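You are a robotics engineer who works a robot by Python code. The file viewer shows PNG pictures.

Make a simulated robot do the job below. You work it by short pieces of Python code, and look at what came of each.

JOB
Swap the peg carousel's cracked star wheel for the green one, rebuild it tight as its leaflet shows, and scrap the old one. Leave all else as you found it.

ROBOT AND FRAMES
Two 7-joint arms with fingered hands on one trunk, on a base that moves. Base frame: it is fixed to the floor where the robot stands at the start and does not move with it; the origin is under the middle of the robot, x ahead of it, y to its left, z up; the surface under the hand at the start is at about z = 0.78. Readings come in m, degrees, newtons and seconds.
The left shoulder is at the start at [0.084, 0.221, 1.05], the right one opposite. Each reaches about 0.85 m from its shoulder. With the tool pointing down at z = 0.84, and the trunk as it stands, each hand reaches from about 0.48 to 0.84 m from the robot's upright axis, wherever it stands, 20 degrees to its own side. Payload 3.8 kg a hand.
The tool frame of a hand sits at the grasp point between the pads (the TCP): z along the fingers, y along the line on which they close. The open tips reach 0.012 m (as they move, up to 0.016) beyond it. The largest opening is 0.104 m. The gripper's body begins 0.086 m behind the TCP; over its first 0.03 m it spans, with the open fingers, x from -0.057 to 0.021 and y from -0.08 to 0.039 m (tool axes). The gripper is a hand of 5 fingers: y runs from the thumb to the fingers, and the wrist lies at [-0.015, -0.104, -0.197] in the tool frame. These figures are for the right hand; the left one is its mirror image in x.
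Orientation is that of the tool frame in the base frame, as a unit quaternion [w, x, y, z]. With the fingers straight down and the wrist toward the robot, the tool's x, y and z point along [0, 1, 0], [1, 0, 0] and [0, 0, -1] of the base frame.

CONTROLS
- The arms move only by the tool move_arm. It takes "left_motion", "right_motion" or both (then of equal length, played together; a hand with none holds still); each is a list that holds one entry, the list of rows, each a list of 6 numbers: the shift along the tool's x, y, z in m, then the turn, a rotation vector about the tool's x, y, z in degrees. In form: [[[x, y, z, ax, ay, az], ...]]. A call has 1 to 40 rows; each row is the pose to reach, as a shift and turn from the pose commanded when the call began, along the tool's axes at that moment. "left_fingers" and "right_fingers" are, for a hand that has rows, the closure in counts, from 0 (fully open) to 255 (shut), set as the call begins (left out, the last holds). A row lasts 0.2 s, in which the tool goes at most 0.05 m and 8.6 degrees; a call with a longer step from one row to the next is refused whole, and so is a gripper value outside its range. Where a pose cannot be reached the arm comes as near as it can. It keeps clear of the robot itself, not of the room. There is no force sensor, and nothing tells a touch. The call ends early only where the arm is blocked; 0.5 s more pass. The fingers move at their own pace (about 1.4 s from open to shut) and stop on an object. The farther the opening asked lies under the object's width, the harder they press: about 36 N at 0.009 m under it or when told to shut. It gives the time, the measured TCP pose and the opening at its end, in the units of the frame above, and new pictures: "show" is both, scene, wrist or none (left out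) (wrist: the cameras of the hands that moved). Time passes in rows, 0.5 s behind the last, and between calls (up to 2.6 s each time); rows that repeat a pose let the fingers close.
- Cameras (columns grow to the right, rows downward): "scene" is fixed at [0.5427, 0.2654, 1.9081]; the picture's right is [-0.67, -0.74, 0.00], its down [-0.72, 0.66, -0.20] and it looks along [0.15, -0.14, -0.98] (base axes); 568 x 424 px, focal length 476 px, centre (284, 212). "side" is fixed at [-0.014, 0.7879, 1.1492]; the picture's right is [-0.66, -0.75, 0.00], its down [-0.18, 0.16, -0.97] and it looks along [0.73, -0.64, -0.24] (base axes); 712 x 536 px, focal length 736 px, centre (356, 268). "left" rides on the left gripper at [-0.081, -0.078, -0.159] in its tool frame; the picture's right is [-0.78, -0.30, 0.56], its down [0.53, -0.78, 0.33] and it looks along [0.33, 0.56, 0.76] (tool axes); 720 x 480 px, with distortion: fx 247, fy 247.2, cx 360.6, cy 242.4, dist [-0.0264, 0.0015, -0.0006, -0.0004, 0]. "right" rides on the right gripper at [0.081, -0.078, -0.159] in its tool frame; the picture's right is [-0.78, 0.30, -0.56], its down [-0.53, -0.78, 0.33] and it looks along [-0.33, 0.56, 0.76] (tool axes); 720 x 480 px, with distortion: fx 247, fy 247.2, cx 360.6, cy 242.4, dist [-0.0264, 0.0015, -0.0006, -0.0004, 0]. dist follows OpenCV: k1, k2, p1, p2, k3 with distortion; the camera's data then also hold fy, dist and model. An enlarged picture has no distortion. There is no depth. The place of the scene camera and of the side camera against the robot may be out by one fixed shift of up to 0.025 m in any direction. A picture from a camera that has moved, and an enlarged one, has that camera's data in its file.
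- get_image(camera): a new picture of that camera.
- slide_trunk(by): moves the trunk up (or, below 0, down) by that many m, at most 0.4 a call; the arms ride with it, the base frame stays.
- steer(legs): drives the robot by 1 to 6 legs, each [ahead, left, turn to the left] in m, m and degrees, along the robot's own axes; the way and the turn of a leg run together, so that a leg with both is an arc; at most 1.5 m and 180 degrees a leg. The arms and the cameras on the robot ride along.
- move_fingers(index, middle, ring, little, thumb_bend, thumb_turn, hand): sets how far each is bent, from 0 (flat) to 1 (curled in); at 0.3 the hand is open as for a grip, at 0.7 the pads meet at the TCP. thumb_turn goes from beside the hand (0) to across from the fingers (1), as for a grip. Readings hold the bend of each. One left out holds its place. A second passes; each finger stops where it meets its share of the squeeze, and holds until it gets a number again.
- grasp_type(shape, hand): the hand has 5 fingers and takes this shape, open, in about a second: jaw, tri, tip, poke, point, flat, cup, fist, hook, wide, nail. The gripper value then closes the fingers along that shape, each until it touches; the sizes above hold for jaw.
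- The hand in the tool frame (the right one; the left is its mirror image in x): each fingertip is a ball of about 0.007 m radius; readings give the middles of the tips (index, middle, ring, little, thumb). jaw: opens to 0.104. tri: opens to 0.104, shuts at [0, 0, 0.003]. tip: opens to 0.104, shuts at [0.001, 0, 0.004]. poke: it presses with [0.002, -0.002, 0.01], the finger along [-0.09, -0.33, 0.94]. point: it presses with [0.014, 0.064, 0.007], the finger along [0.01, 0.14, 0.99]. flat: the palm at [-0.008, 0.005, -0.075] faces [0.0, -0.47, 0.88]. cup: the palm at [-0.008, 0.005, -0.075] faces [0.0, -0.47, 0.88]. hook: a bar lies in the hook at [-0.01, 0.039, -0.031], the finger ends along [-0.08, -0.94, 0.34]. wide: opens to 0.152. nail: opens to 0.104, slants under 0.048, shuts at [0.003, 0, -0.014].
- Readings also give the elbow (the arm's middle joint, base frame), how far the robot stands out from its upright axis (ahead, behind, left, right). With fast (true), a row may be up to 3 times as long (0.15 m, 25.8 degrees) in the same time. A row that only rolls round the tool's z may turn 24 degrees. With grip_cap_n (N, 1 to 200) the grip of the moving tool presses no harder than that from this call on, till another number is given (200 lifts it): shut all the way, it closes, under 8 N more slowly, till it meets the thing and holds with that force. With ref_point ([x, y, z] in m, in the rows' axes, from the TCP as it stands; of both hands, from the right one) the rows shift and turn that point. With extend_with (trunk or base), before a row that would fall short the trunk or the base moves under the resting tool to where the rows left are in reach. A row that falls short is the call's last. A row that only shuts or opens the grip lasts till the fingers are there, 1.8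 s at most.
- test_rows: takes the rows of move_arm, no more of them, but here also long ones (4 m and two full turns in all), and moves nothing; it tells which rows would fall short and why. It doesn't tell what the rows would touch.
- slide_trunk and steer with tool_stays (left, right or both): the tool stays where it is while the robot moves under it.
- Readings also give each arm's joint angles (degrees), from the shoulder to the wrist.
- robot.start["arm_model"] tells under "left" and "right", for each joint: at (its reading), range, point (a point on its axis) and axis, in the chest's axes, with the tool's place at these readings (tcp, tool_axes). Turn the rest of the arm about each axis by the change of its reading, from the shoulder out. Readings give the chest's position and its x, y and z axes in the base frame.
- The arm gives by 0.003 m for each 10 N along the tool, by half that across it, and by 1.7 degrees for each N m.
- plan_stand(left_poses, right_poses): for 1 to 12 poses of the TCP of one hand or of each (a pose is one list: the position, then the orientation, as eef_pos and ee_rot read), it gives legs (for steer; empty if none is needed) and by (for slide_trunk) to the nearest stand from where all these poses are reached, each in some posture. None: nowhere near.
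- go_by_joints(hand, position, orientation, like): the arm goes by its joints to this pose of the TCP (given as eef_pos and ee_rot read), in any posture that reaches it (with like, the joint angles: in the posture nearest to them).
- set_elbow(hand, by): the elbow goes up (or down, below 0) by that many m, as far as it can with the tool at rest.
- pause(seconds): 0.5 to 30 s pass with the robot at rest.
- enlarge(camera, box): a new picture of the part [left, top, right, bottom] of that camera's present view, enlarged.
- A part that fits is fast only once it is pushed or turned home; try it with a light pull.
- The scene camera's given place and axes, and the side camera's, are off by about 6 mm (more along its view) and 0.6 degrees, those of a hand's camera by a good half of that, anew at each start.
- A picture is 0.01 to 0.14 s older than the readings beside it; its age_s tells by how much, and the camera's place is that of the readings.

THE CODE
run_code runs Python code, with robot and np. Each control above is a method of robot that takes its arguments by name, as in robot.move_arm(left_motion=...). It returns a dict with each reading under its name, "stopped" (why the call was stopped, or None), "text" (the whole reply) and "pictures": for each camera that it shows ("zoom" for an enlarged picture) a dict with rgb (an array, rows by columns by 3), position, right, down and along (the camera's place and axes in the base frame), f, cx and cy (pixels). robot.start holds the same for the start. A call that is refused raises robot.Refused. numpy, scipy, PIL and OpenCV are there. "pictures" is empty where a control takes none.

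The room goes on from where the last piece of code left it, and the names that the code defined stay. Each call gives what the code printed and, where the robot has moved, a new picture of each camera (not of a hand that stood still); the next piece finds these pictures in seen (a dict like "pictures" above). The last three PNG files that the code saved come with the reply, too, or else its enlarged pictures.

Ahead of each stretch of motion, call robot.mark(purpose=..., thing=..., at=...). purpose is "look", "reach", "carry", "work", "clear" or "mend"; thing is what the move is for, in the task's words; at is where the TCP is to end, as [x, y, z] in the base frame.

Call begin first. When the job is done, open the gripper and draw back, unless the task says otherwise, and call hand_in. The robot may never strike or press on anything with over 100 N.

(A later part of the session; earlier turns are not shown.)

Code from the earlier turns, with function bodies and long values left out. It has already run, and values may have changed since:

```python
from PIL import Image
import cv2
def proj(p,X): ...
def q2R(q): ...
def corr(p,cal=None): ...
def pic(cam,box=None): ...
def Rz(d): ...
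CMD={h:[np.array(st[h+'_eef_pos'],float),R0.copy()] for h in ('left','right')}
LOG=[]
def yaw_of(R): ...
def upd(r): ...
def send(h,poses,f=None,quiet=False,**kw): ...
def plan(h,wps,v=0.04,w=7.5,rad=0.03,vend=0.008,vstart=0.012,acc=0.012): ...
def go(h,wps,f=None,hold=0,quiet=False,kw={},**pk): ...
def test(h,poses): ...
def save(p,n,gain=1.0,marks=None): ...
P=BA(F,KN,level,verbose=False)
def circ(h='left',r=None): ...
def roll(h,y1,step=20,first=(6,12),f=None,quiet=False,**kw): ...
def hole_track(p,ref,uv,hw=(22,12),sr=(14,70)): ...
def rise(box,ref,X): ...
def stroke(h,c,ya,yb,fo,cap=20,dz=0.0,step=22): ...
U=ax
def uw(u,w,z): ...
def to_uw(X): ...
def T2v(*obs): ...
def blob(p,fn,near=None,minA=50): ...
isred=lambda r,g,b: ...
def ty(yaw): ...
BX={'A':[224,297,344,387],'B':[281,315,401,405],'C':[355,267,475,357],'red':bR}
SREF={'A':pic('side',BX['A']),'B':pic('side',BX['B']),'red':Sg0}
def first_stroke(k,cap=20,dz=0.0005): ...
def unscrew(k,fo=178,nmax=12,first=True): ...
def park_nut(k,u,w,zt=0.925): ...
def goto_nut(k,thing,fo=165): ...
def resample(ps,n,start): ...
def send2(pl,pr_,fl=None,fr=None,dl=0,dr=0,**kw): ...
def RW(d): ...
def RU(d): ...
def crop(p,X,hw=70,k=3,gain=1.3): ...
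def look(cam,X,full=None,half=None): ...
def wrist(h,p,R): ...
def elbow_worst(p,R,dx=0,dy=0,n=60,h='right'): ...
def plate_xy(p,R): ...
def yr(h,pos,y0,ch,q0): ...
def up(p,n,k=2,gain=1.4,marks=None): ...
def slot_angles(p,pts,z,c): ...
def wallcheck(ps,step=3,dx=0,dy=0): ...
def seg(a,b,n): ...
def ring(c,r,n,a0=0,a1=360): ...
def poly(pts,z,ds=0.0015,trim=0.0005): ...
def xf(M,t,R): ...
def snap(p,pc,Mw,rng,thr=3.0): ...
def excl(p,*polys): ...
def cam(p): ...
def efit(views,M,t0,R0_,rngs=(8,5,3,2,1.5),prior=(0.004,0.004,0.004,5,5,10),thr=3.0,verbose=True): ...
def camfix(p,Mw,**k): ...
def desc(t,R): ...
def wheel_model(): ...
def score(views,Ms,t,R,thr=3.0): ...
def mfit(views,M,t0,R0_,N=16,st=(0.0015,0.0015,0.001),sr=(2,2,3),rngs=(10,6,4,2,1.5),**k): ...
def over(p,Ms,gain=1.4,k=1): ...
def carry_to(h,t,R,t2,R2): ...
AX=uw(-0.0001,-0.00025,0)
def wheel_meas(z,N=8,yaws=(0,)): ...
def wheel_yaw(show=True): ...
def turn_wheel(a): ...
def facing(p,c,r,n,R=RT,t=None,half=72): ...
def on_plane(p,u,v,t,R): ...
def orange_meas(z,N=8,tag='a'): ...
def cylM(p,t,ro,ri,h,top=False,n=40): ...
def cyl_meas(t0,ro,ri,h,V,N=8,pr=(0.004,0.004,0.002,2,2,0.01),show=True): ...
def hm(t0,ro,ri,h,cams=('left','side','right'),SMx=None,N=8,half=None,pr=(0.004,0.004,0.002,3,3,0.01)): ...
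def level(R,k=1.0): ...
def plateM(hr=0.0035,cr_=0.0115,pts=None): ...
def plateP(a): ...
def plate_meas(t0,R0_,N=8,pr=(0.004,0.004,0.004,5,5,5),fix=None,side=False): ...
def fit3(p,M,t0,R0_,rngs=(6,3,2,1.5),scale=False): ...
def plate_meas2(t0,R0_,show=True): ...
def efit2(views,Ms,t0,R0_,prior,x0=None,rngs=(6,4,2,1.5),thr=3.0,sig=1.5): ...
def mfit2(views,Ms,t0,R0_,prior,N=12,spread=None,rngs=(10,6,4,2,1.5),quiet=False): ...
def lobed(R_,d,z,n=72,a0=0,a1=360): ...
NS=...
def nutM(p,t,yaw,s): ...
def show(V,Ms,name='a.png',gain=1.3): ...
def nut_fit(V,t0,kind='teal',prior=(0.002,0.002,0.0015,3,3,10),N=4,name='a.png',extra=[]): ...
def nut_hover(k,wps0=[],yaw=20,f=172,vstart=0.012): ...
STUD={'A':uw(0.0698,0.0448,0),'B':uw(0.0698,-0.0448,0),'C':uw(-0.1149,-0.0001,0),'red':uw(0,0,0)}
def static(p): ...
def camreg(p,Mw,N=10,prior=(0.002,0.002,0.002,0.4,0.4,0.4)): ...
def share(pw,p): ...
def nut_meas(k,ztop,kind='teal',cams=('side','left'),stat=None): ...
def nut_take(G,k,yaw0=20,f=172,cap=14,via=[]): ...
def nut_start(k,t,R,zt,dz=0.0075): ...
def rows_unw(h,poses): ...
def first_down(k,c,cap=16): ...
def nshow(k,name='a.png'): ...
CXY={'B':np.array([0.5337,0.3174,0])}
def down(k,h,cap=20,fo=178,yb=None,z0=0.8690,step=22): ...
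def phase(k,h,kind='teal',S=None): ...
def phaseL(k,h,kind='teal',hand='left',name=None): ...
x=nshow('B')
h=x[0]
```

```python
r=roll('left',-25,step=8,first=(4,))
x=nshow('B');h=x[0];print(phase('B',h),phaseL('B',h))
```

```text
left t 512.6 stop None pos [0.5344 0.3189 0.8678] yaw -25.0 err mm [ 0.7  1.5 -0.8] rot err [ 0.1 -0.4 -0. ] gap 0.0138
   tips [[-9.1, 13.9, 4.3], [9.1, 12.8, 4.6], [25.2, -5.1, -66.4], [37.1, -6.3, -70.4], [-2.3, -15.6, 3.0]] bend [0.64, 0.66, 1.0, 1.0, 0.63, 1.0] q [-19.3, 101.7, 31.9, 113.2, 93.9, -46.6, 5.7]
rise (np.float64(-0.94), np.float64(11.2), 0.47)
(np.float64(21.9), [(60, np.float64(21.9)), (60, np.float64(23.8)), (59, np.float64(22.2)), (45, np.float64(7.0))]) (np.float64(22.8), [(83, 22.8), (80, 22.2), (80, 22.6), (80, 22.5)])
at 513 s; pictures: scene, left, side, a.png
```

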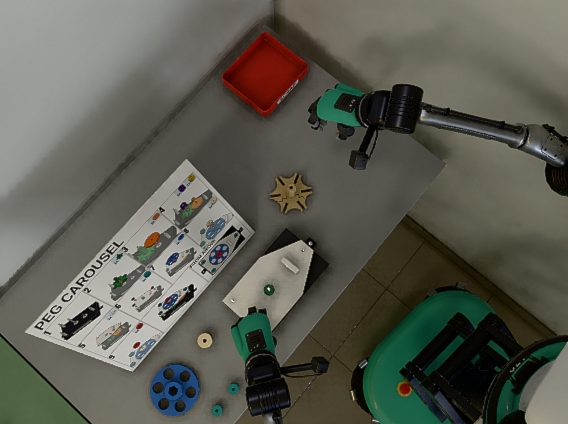

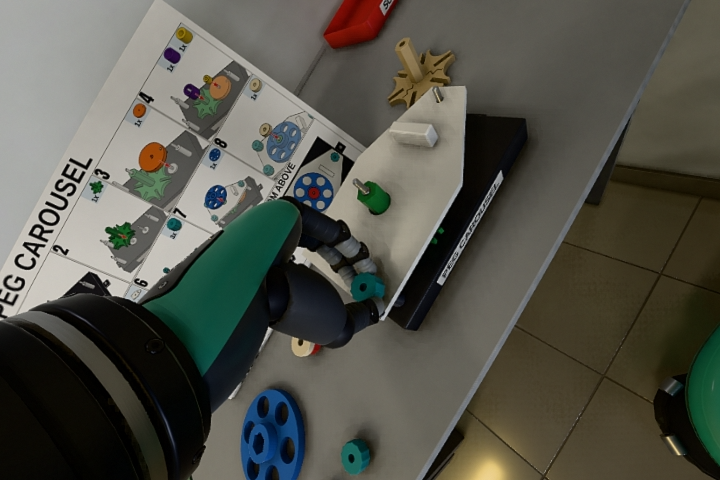

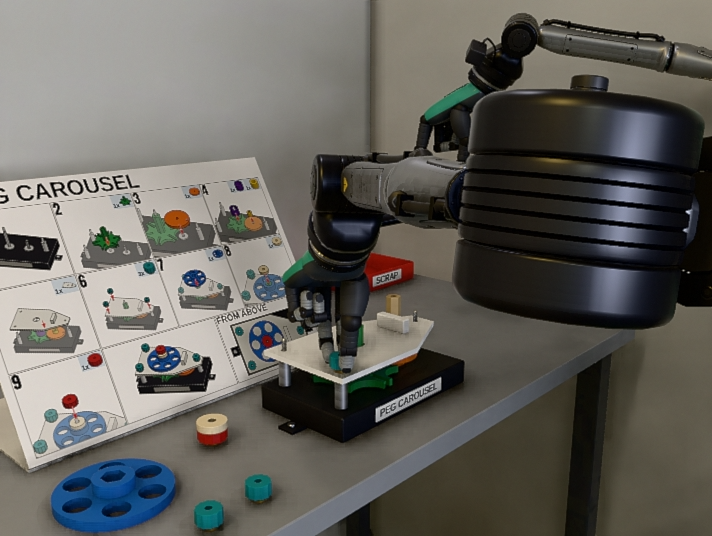

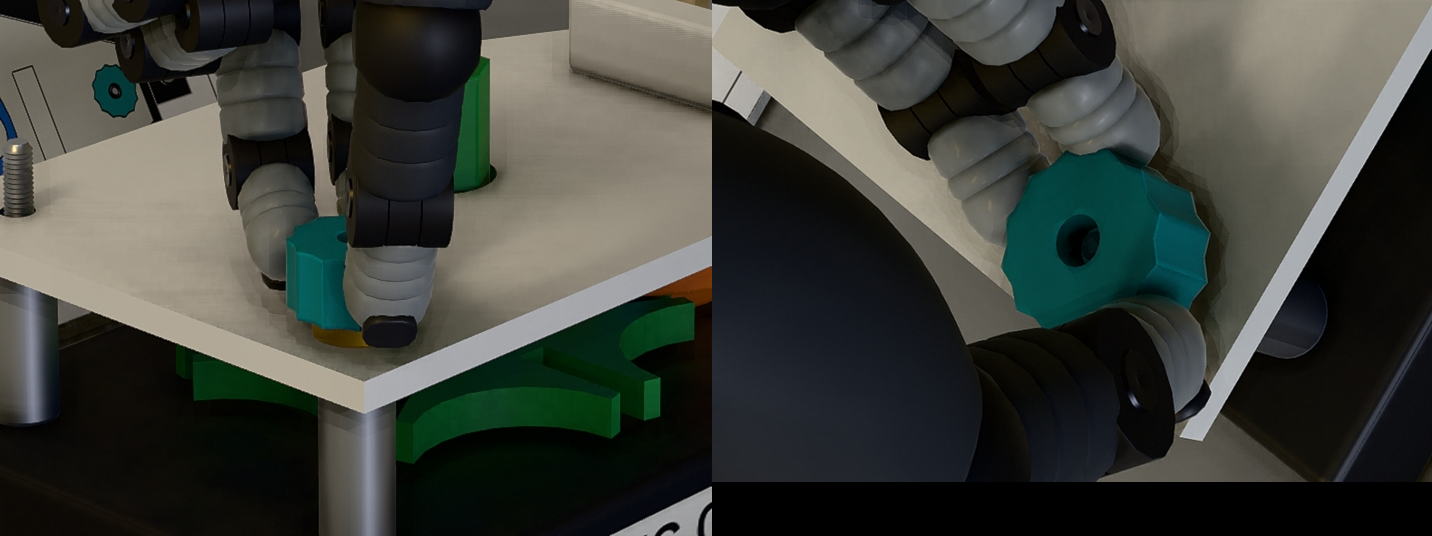

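```python
def zfit(k,S,ph,kind='teal',h0=0):
    s=NS[kind];M=nutM(S,P[k],ph,s);o=[]
    for dz in (-0.3,0,0.3):
        t,R,x_,c=efit2([S],[M],P[k]+[0,0,(h0+dz)/1000],Rz(ph),(0.00005,0.00005,0.002,0.02,0.02,5),rngs=(3,2,1.5));o.append((round(score([S],[M],t,R)),round((t[2]-P[k][2])*1000,3)))
    return o
print('orig',zfit('B',SREF['B'],6.5))
print('now',zfit('B',x[1],22.8))
c_=lambda p:cv2.resize(np.clip(p['rgb'][195:360,265:445]*1.5,0,255).astype(np.uint8),None,fx=4,fy=4,interpolation=cv2.INTER_CUBIC)
Image.fromarray(np.hstack([c_(SREF['B']),c_(x[1])])).save('a.png')
for l in LOG[-8:]: print(l['time_s'],round(yaw_of(q2R(l['left_ee_rot'])),2),l['left_finger_gap'],np.round(np.array(l['left_fingertips'])[[0,1,4]]*1000,1).tolist())
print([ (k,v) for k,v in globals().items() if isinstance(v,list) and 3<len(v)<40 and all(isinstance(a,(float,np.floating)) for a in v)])
Lf=look('left',uw(0.17,0.17,0.83),half=60);up(Lf,'b',2,1.2)
```

```text
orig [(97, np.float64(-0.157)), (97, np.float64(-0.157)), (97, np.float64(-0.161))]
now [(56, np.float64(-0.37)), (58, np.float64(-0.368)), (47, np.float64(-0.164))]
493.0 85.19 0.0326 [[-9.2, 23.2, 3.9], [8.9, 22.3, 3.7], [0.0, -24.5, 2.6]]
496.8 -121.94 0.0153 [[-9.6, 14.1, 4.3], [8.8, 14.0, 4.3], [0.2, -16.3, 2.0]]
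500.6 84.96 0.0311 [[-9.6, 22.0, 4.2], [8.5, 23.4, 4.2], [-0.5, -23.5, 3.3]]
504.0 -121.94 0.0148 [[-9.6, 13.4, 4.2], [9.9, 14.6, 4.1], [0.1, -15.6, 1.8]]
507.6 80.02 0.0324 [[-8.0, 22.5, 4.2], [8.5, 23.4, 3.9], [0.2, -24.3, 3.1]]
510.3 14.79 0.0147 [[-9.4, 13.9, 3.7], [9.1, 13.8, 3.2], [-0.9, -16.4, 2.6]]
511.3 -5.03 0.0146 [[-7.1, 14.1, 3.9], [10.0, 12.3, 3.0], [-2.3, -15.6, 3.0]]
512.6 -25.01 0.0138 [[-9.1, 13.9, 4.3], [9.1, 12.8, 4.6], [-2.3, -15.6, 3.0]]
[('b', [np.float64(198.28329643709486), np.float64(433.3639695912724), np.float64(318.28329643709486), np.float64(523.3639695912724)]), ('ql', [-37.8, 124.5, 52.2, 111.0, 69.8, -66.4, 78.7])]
at 513 s; pictures: a.png, b.png
```

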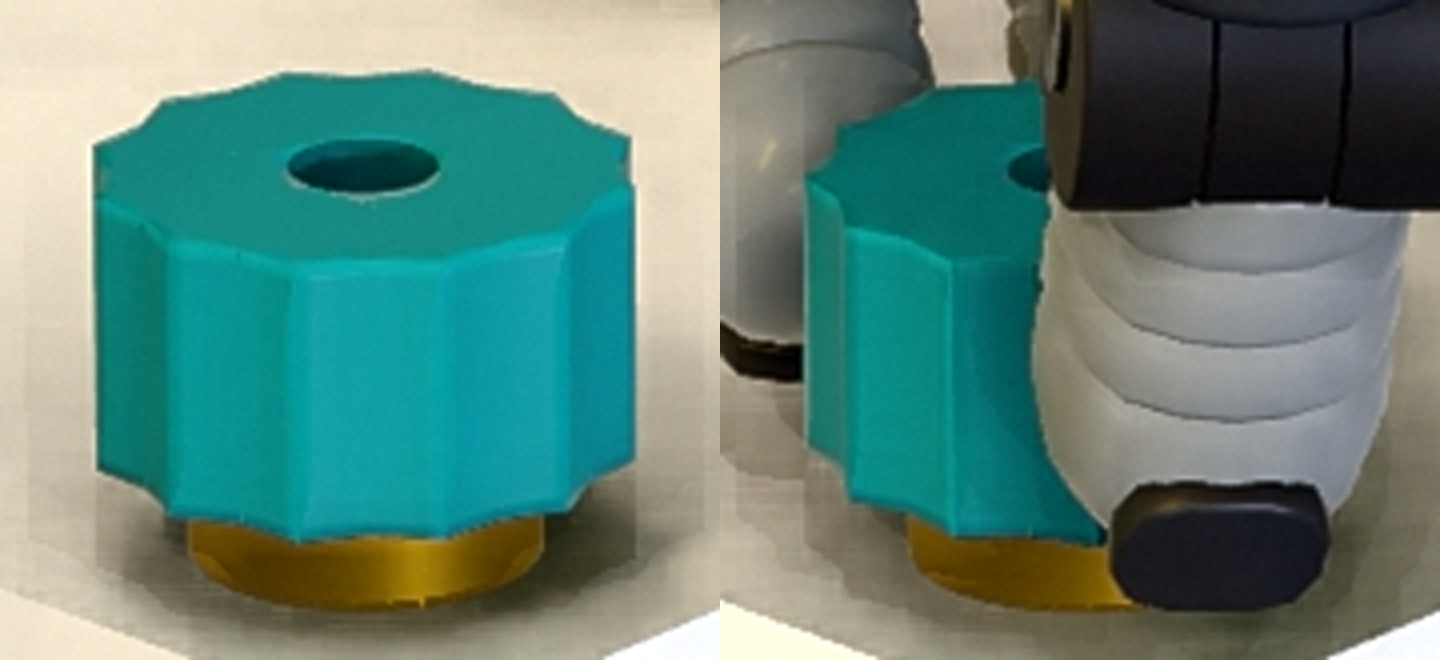

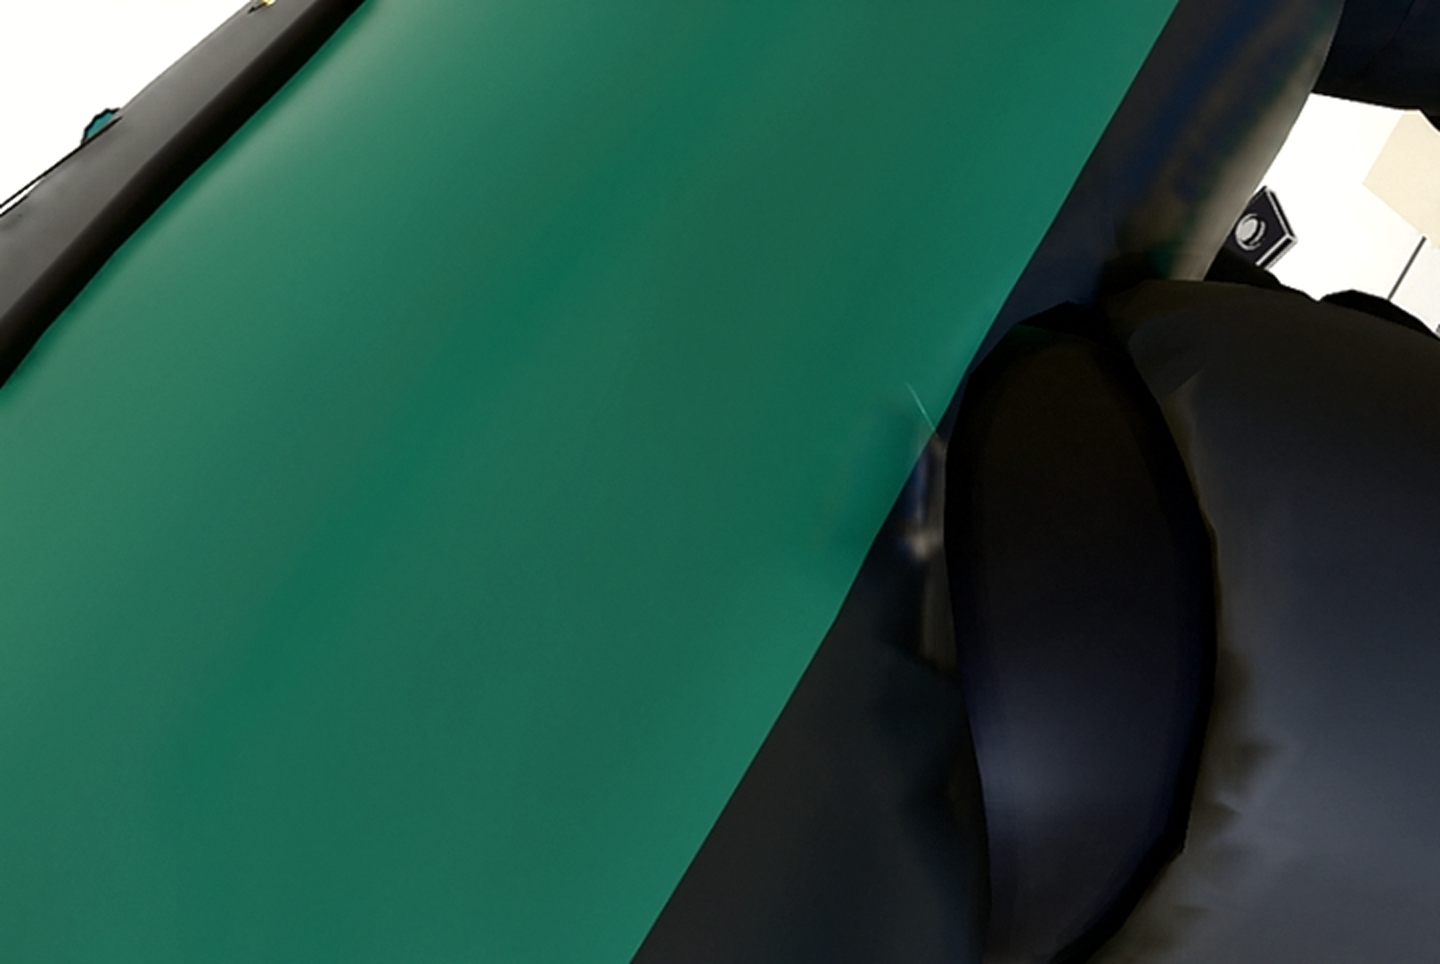

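```python
S0=x[1]
r=roll('left',-50,step=8,first=(4,),f=255,grip_cap_n=20)
x=nshow('B');print(phaseL('B',-0.2));ph=phaseL('B',-0.2)[0];print(zfit('B',x[1],ph,h0=-0.4))
uv=proj(corr(S0),uw(0.085,-0.062,0.851));print('plate corner',hole_track(x[1],S0,uv))
```

```text
left t 513.9 stop None pos [0.5343 0.3184 0.8677] yaw -49.5 err mm [ 0.6  1.  -0.9] rot err [-0.  -0.3  0.5] gap 0.0147
   tips [[-8.5, 14.7, 4.1], [10.0, 13.4, 3.1], [25.2, -5.1, -66.4], [37.1, -6.3, -70.4], [-2.3, -15.6, 3.0]] bend [0.64, 0.66, 1.0, 1.0, 0.63, 1.0] q [-27.4, 105.5, 37.7, 102.9, 120.9, -50.1, -36.4]
rise (np.float64(-2.6), np.float64(12.9), 0.38)
(np.float64(7.0), [(84, 7.0), (83, 6.5), (83, 6.7), (82, 6.8)])
[(32, np.float64(-0.51)), (32, np.float64(-0.377)), (38, np.float64(-0.152))]
plate corner (np.float64(0.15774446725845337), np.float64(-0.024681925773620605), 0.9858893156051636)
at 514 s; pictures: scene, left, side, a.png
```

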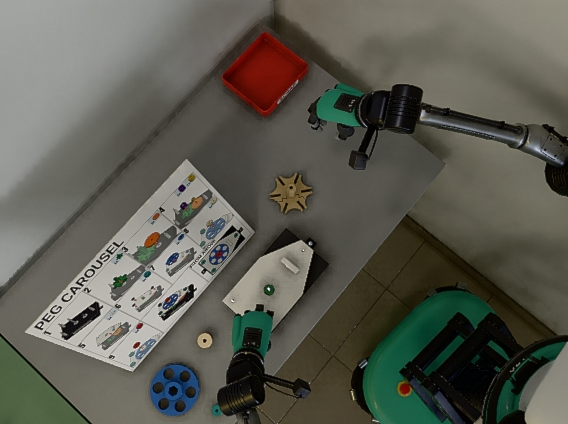

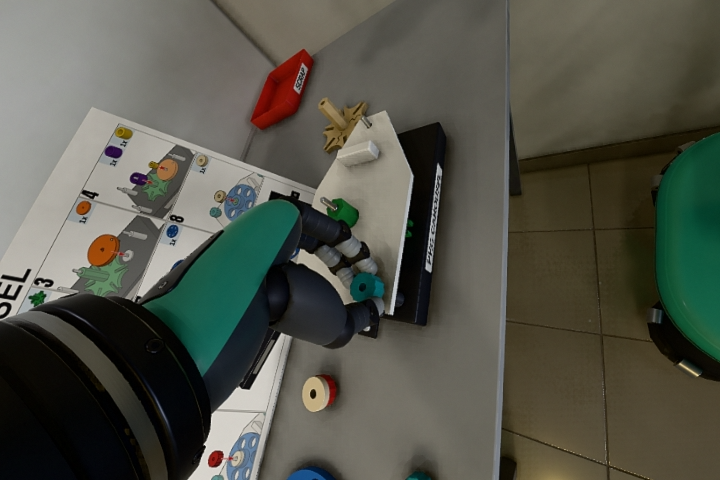

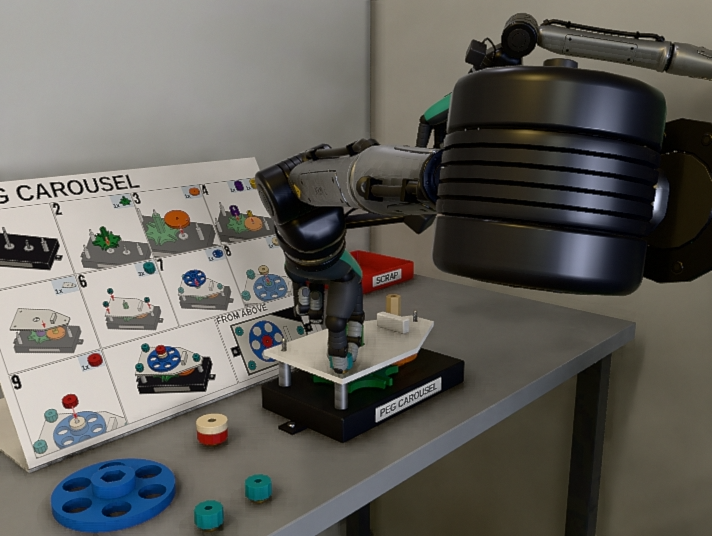

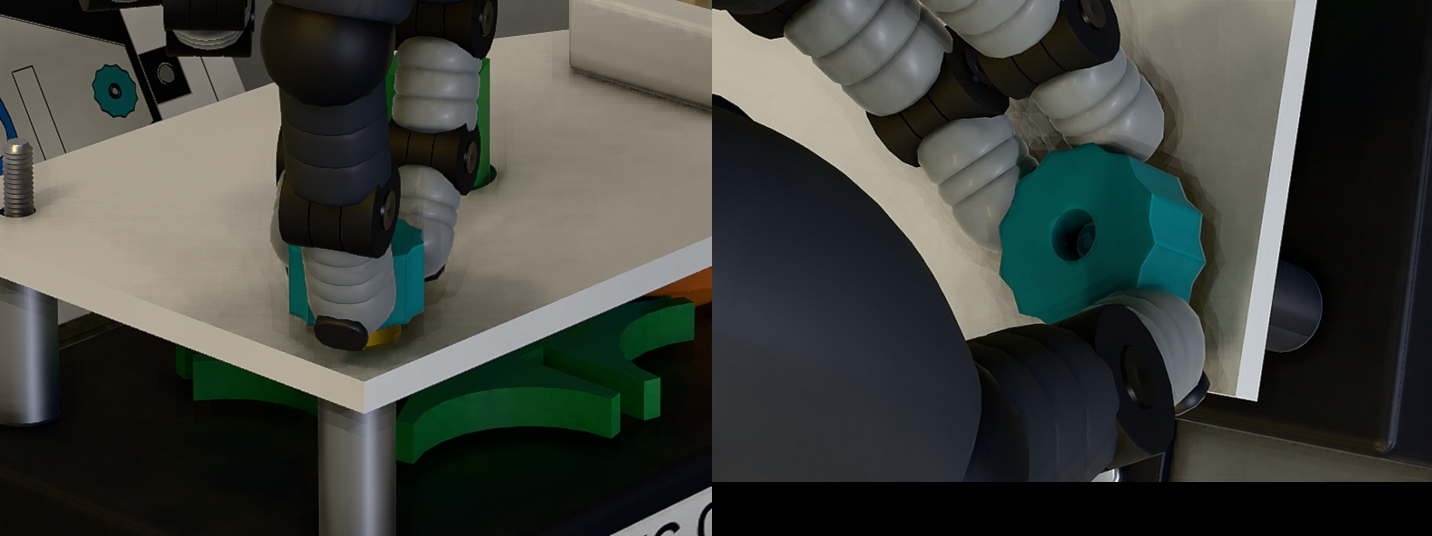

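```python
r=roll('left',-65,step=8,first=(4,))
x=nshow('B');print(phaseL('B',-0.2))
```

```text
left t 515.1 stop None pos [0.5346 0.3187 0.8687] yaw -64.6 err mm [0.9 1.3 0.1] rot err [ 0.2 -0.3  0.4] gap 0.0145
   tips [[-10.8, 15.1, 3.1], [10.8, 12.0, 2.8], [24.6, -4.2, -66.4], [37.1, -6.3, -70.4], [4.2, -14.5, 2.0]] bend [0.63, 0.67, 1.0, 1.0, 0.63, 1.0] q [-33.6, 109.4, 42.2, 95.6, 132.8, -57.1, -57.7]
rise (np.float64(-0.21), np.float64(0.5), 0.89)
(np.float64(0.1), [(91, 0.1), (90, 0.3), (89, 0.0), (89, 0.2)])
at 515 s; pictures: scene, left, side, a.png
```

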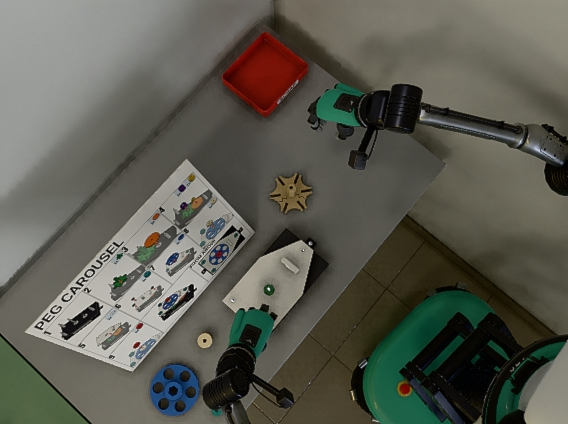

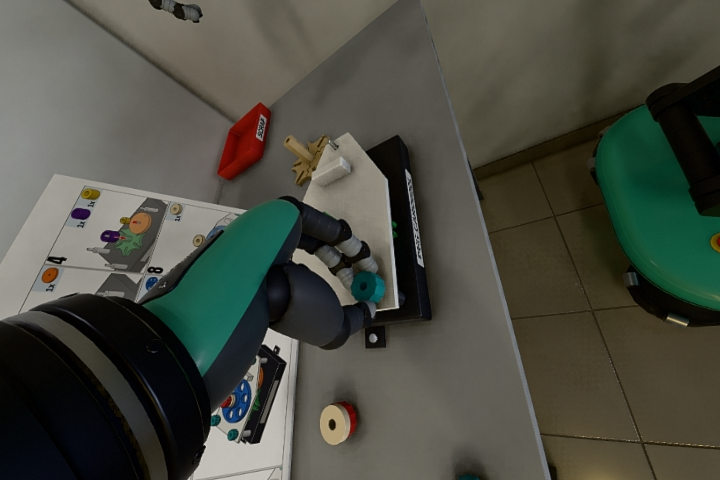

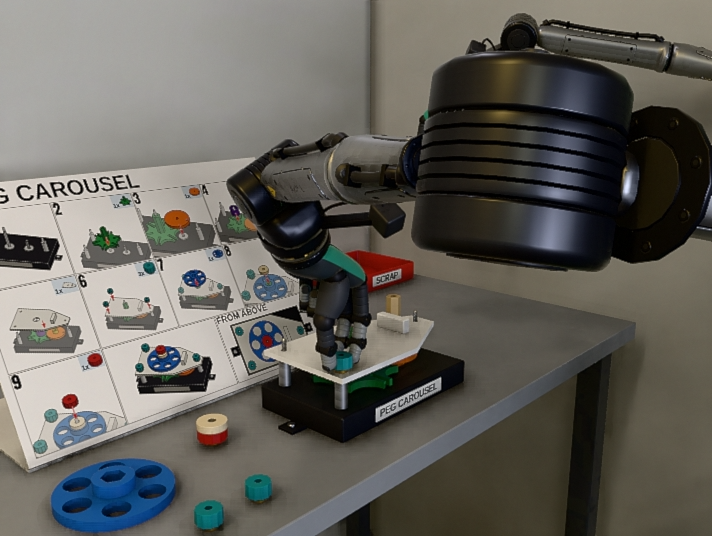

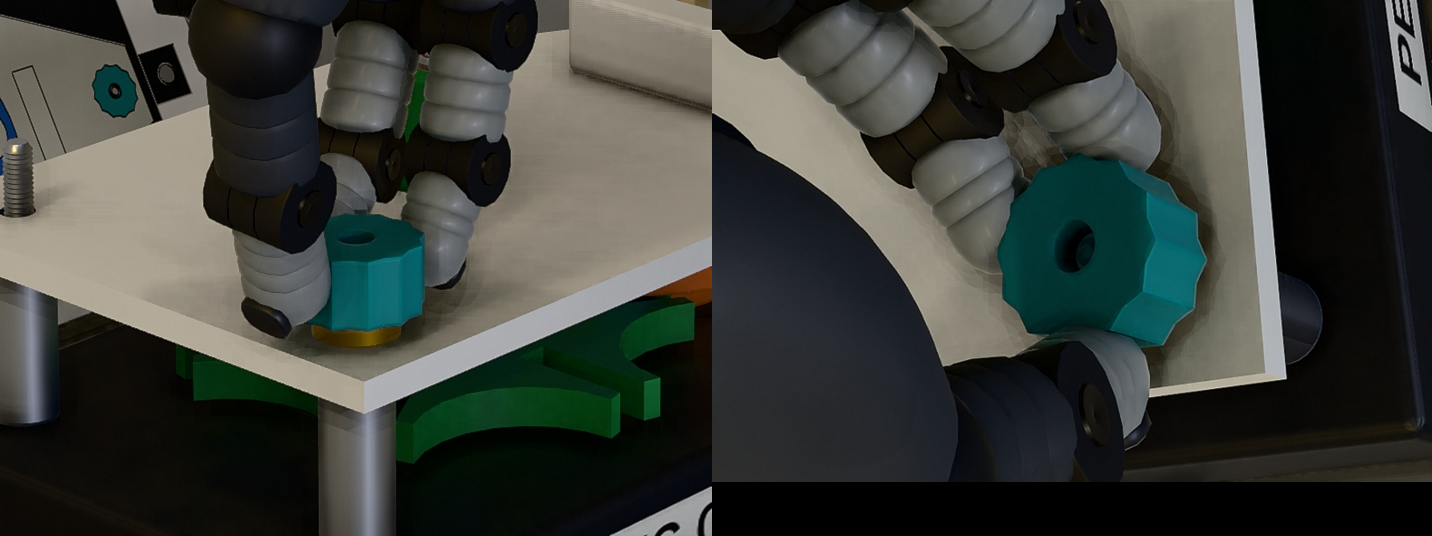

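```python
def leave(f,dz=0.028,thing='teal nut'):
    p0,R0c=CMD['left']
    robot.mark(purpose='clear',thing=thing,at=[float(p0[0]),float(p0[1]),float(p0[2]+dz)])
    return send('left',[(p0,R0c),(p0+[0,0,0.010],R0c),(p0+[0,0,dz],R0c)],f,quiet=True)
r=leave(178)
p0=CMD['left'][0]
G=nut_hover('A',wps0=[(p0+0.03*U+[0,0,0.012],-42),(uw(0.18,-0.07,0.895),0)],vstart=0.018)
x=rise(BX['B'],SREF['B'],P['B']);print('B rise',x[:3],phase('B',-0.2,S=x[3]))
```

```text
left t 520.3 stop None pos [0.483  0.4601 0.8216] yaw 20.0 err mm [0.6 1.9 0.4] rot err [ 0.2  0.  -0. ] gap 0.0346
   tips [[-8.8, 24.4, 4.4], [8.8, 24.0, 3.8], [24.9, -6.1, -56.0], [36.9, -8.7, -62.1], [0.4, -24.2, 2.8]] bend [0.57, 0.57, 0.95, 0.96, 0.56, 1.0] q [-21.1, 72.5, 38.5, 119.4, 54.8, -68.8, 40.7]
nut [87, 85, 83, 82] / 132 uw mm [214.31 -80.14] z 0.7997 tilt(u,w) 0.02 0.03 yaw-TH 1.25 bottom [214.3  -80.15 781.71]
nut [0.4812 0.4579 0.7997] tips centre [0.4839 0.4599 0.8179] d [-2.7 -2. ]
B rise (np.float64(-0.02), np.float64(0.1), 0.97) (np.float64(0.8), [(113, np.float64(0.8)), (112, np.float64(1.0)), (111, np.float64(29.6)), (105, np.float64(3.9))])
at 520 s; pictures: scene, left, side, a.png
```

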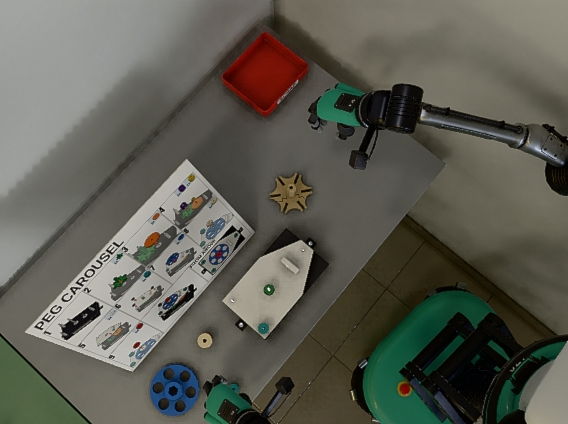

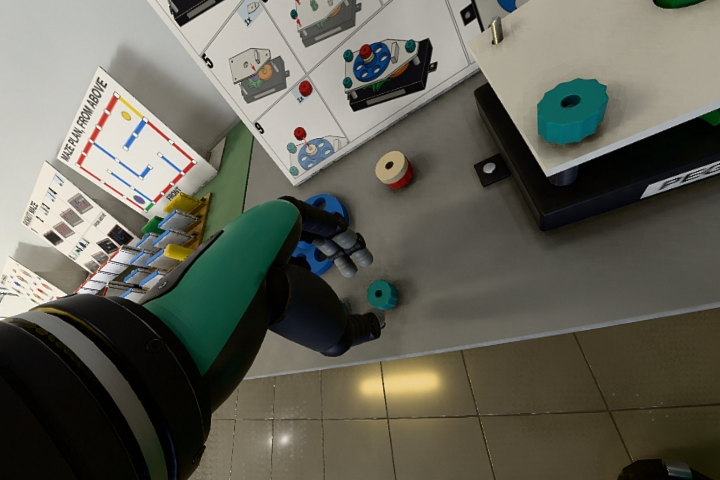

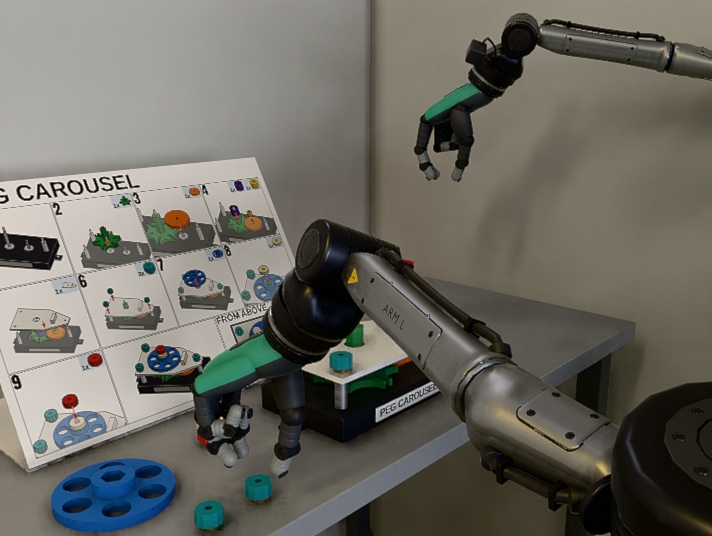

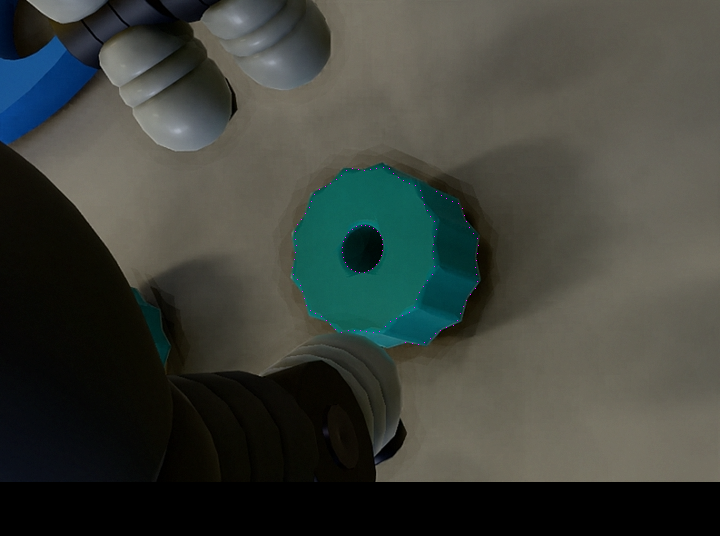

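```python
r=nut_take(G,'A')
t,R=nut_meas('A',0.8893)
```

```text
left t 522.7 stop None pos [0.4811 0.4582 0.7979] yaw 20.0 err mm [0.6 1.4 0.7] rot err [ 0.2  0.  -0. ] gap 0.0187
   tips [[-8.7, 14.3, 4.1], [8.0, 16.4, 4.0], [25.0, -6.9, -57.6], [36.0, -8.2, -62.7], [-0.1, -17.2, 2.0]] bend [0.65, 0.64, 0.97, 0.97, 0.62, 1.0] q [-22.0, 71.6, 35.5, 119.3, 51.9, -65.8, 41.9]
every row is in reach
left t 525.5 stop None pos [0.6227 0.3298 0.8857] yaw 83.8 err mm [ 0.5  0.8 -1.1] rot err [ 0.3  0.4 -0.2] gap 0.0167
   tips [[-8.2, 13.2, 3.5], [9.0, 14.6, 3.8], [24.6, -5.0, -64.6], [37.2, -4.5, -70.3], [0.2, -16.7, 2.9]] bend [0.65, 0.64, 1.0, 1.0, 0.63, 1.0] q [-47.0, 144.7, 51.4, 79.4, 84.5, -93.2, 119.7]
  scores [90, 90, 89, 86, 85, 82] of 174
  cam left [ 2.39 -5.48  0.25] [-0.16 -0.16  0.01]
nut [113, 112, 110, 106] / 280 uw mm [68.91 43.85] z 0.8870 tilt(u,w) -0.13 -0.23 yaw-TH 4.86 bottom [ 68.95  43.92 869.03]
  bottom - stud (u,w) mm [-0.85 -0.88]
at 526 s; pictures: scene, left, side, b.png, a.png
```

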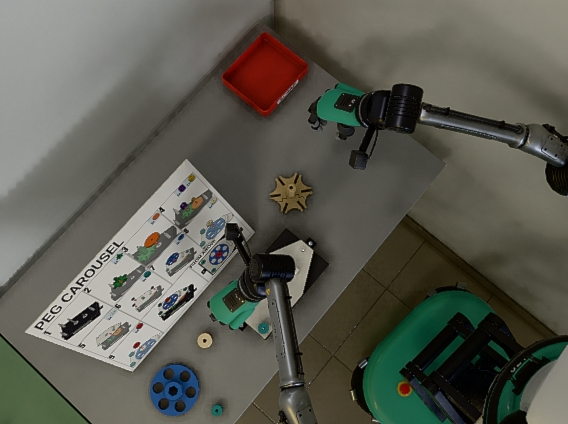

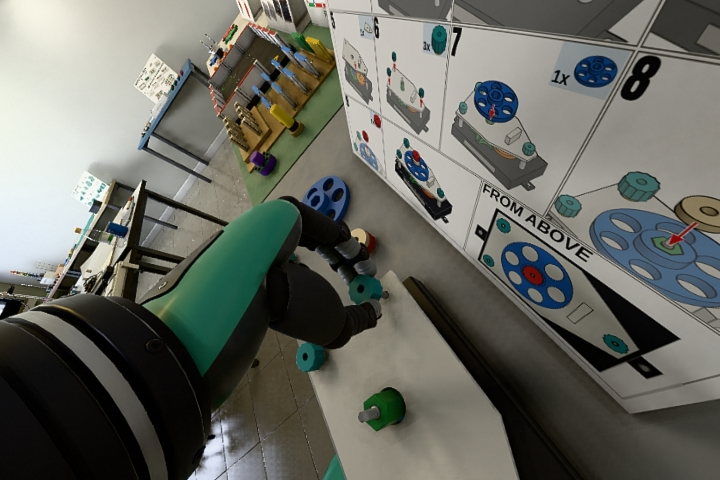

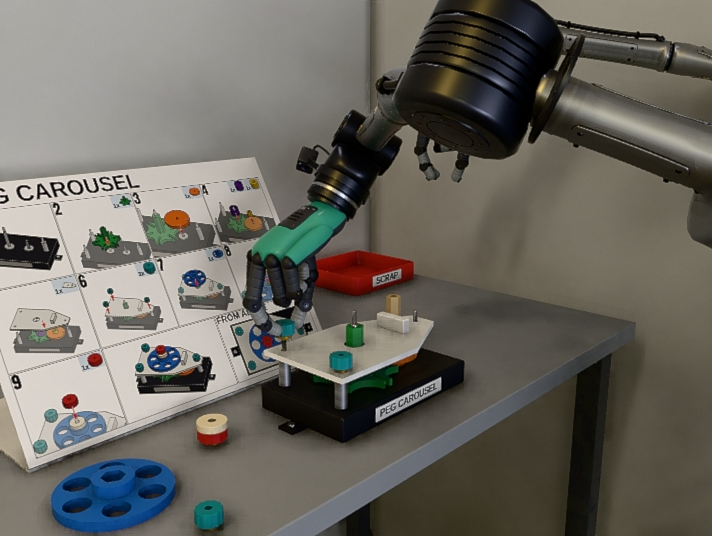

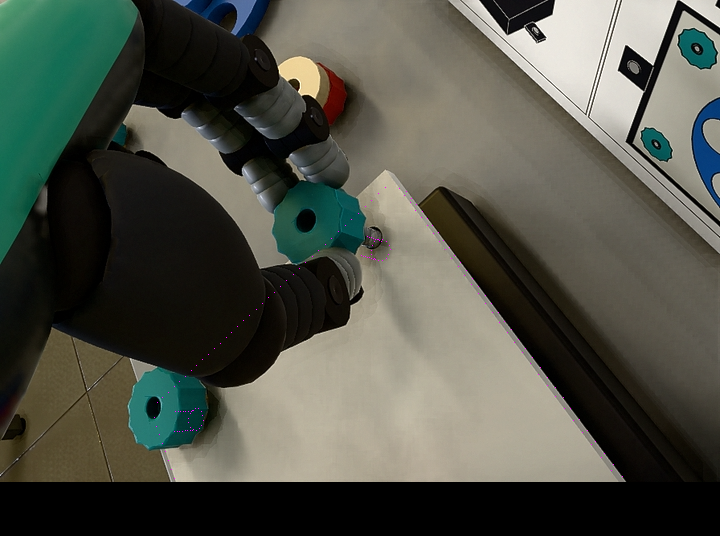

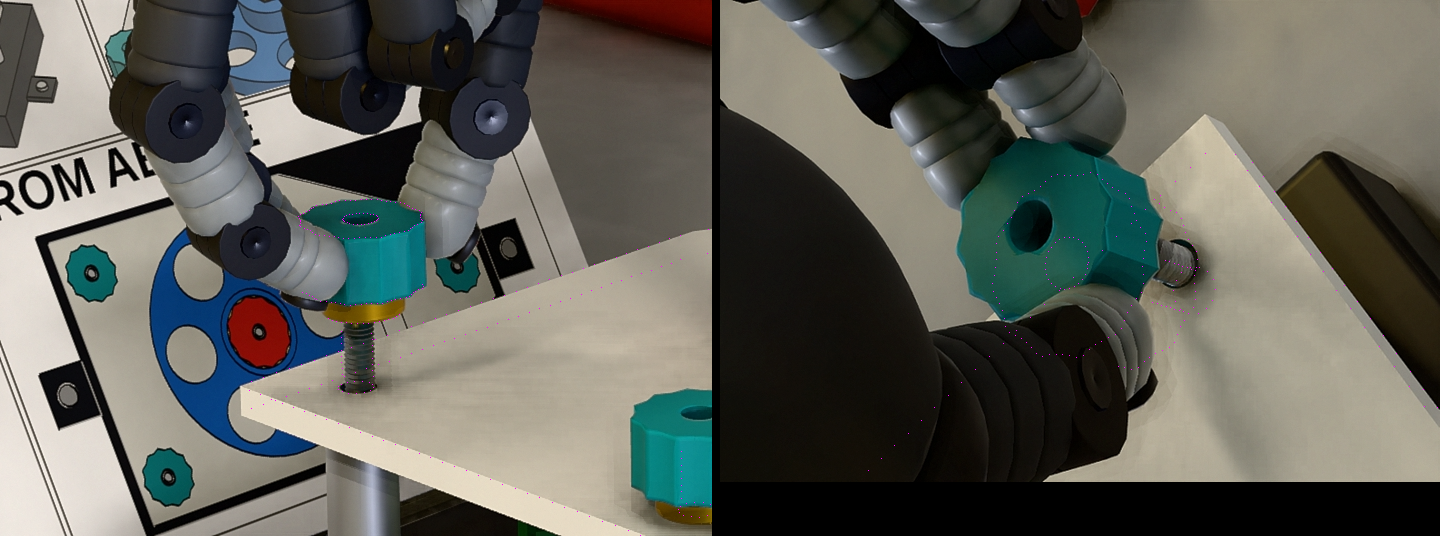

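```python
DONE={'B':0.8}
_static0=static
def static(p):
    M=[_static0(p)]
    M[0]=M[0][[all(np.linalg.norm((m[:3]-STUD[k])[:2])>0.006 for k in DONE) for m in M[0]]]
    for k,ph in DONE.items():
        q=dict(p);q.pop('_pc',None);t0=STUD[k]+[0,0,0.8714];M.append(xf(nutM(q,t0,ph,NS['teal']),t0,Rz(ph)))
    return np.vstack(M)
def nut_meas(k,ztop,kind='teal',cams=('side','left'),stat=None,half=170):
    t0=STUD[k]+[0,0,ztop];V=[];ex=[]
    for cn in cams:
        p=look(cn,t0-[0,0,0.012])
        if cn in('left','right'):
            pw=look(cn,0.7*t0+0.3*(AX+[0,0,ztop])-[0,0,0.03],half=half);Mw=(stat or static)(pw);camreg(pw,Mw,N=14,prior=(0.0014,0.0014,0.0012,0.3,0.3,0.3));share(pw,p);show([pw],[[Mw]],'b.png');ex=[Mw]
        V.append(p)
    t,R=nut_fit(V,t0,kind,prior=(0.002,0.002,0.0015,3,3,10),extra=ex)
    print('  bottom - stud (u,w) mm',np.round((to_uw(t-R[:,2]*NS[kind]['h'])-to_uw(STUD[k]))[:2]*1000,2))
    return t,R
t,R=nut_meas('A',0.888)
```

```text
scores [238, 238, 237, 237, 237, 236] of 363
  cam left [ 1.83 -0.46  0.3 ] [ 0.11 -0.03 -0.07]
nut [139, 134, 132, 131] / 280 uw mm [70.98 42.52] z 0.8879 tilt(u,w) -1.31 -1.09 yaw-TH 2.84 bottom [ 71.39  42.86 869.87]
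  bottom - stud (u,w) mm [ 1.59 -1.94]
at 526 s; pictures: b.png, a.png
```

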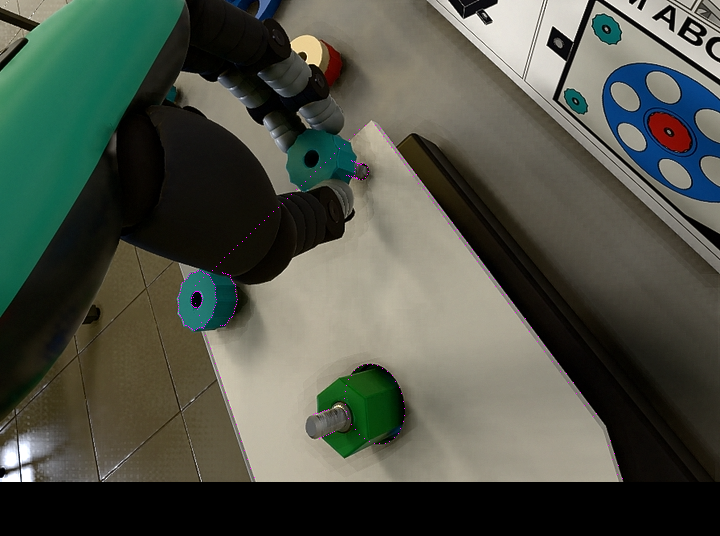

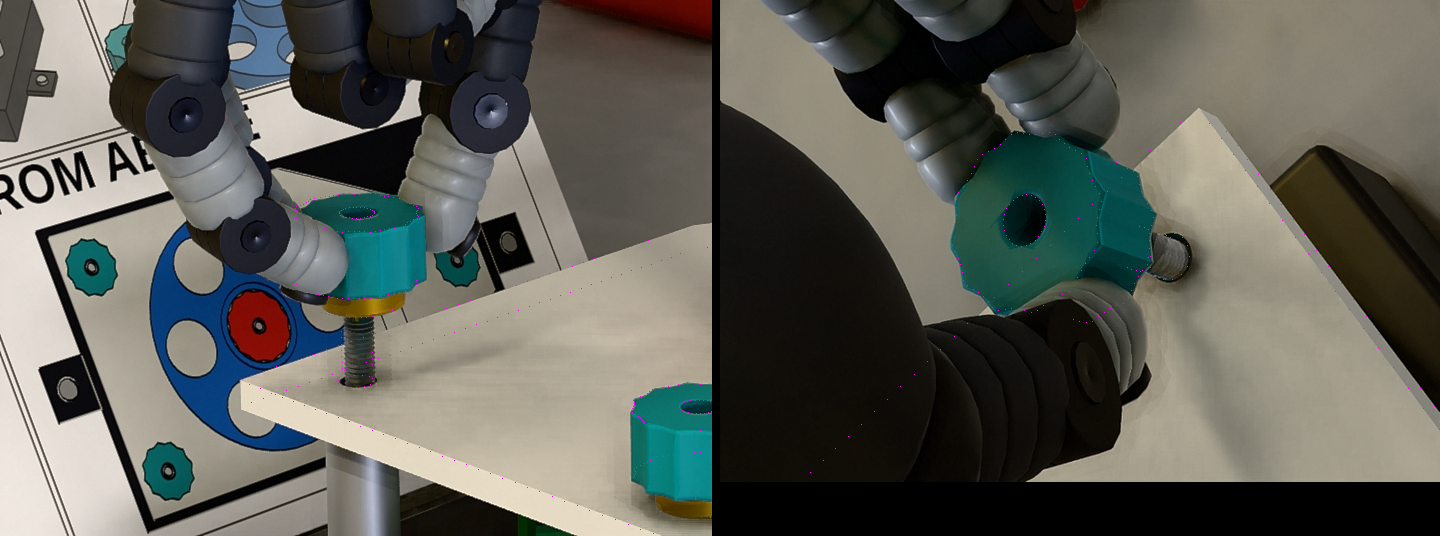

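```python
def nut_start(k,t,R,zt=None,dz=0.0068):
    pn,Rn=carry_to('left',t,R,STUD[k]+[0,0,t[2]-0.0003],level(R,0.6))
    return send('left',[(pn,Rn),(pn+[0,0,-0.0012],Rn),(pn+[0,0,-0.0035],Rn),(pn+[0,0,-(dz-0.0003)],Rn)])
r=nut_start('A',t,R)
t,R=nut_meas('A',t[2]-0.0068)
```

```text
left t 526.8 stop None pos [0.6246 0.3278 0.8802] yaw 83.8 err mm [-0.  -0.3  0.2] rot err [ 0.3 -0.1 -0.2] gap 0.0167
   tips [[-8.2, 13.2, 3.5], [9.0, 14.6, 3.8], [24.6, -5.0, -64.6], [37.2, -4.5, -70.3], [0.2, -16.7, 2.9]] bend [0.65, 0.64, 1.0, 1.0, 0.63, 1.0] q [-47.9, 144.9, 51.5, 78.4, 84.9, -92.4, 119.4]
  scores [227, 227, 226, 226, 226, 226] of 363
  cam left [ 2.11 -1.8  -0.77] [ 0.14 -0.15  0.07]
nut [152, 151, 151, 147] / 280 uw mm [69.52 44.95] z 0.8822 tilt(u,w) 0.11 -0.06 yaw-TH 1.76 bottom [ 69.48  44.97 864.18]
  bottom - stud (u,w) mm [-0.32  0.17]
at 527 s; pictures: scene, left, side, b.png, a.png
```

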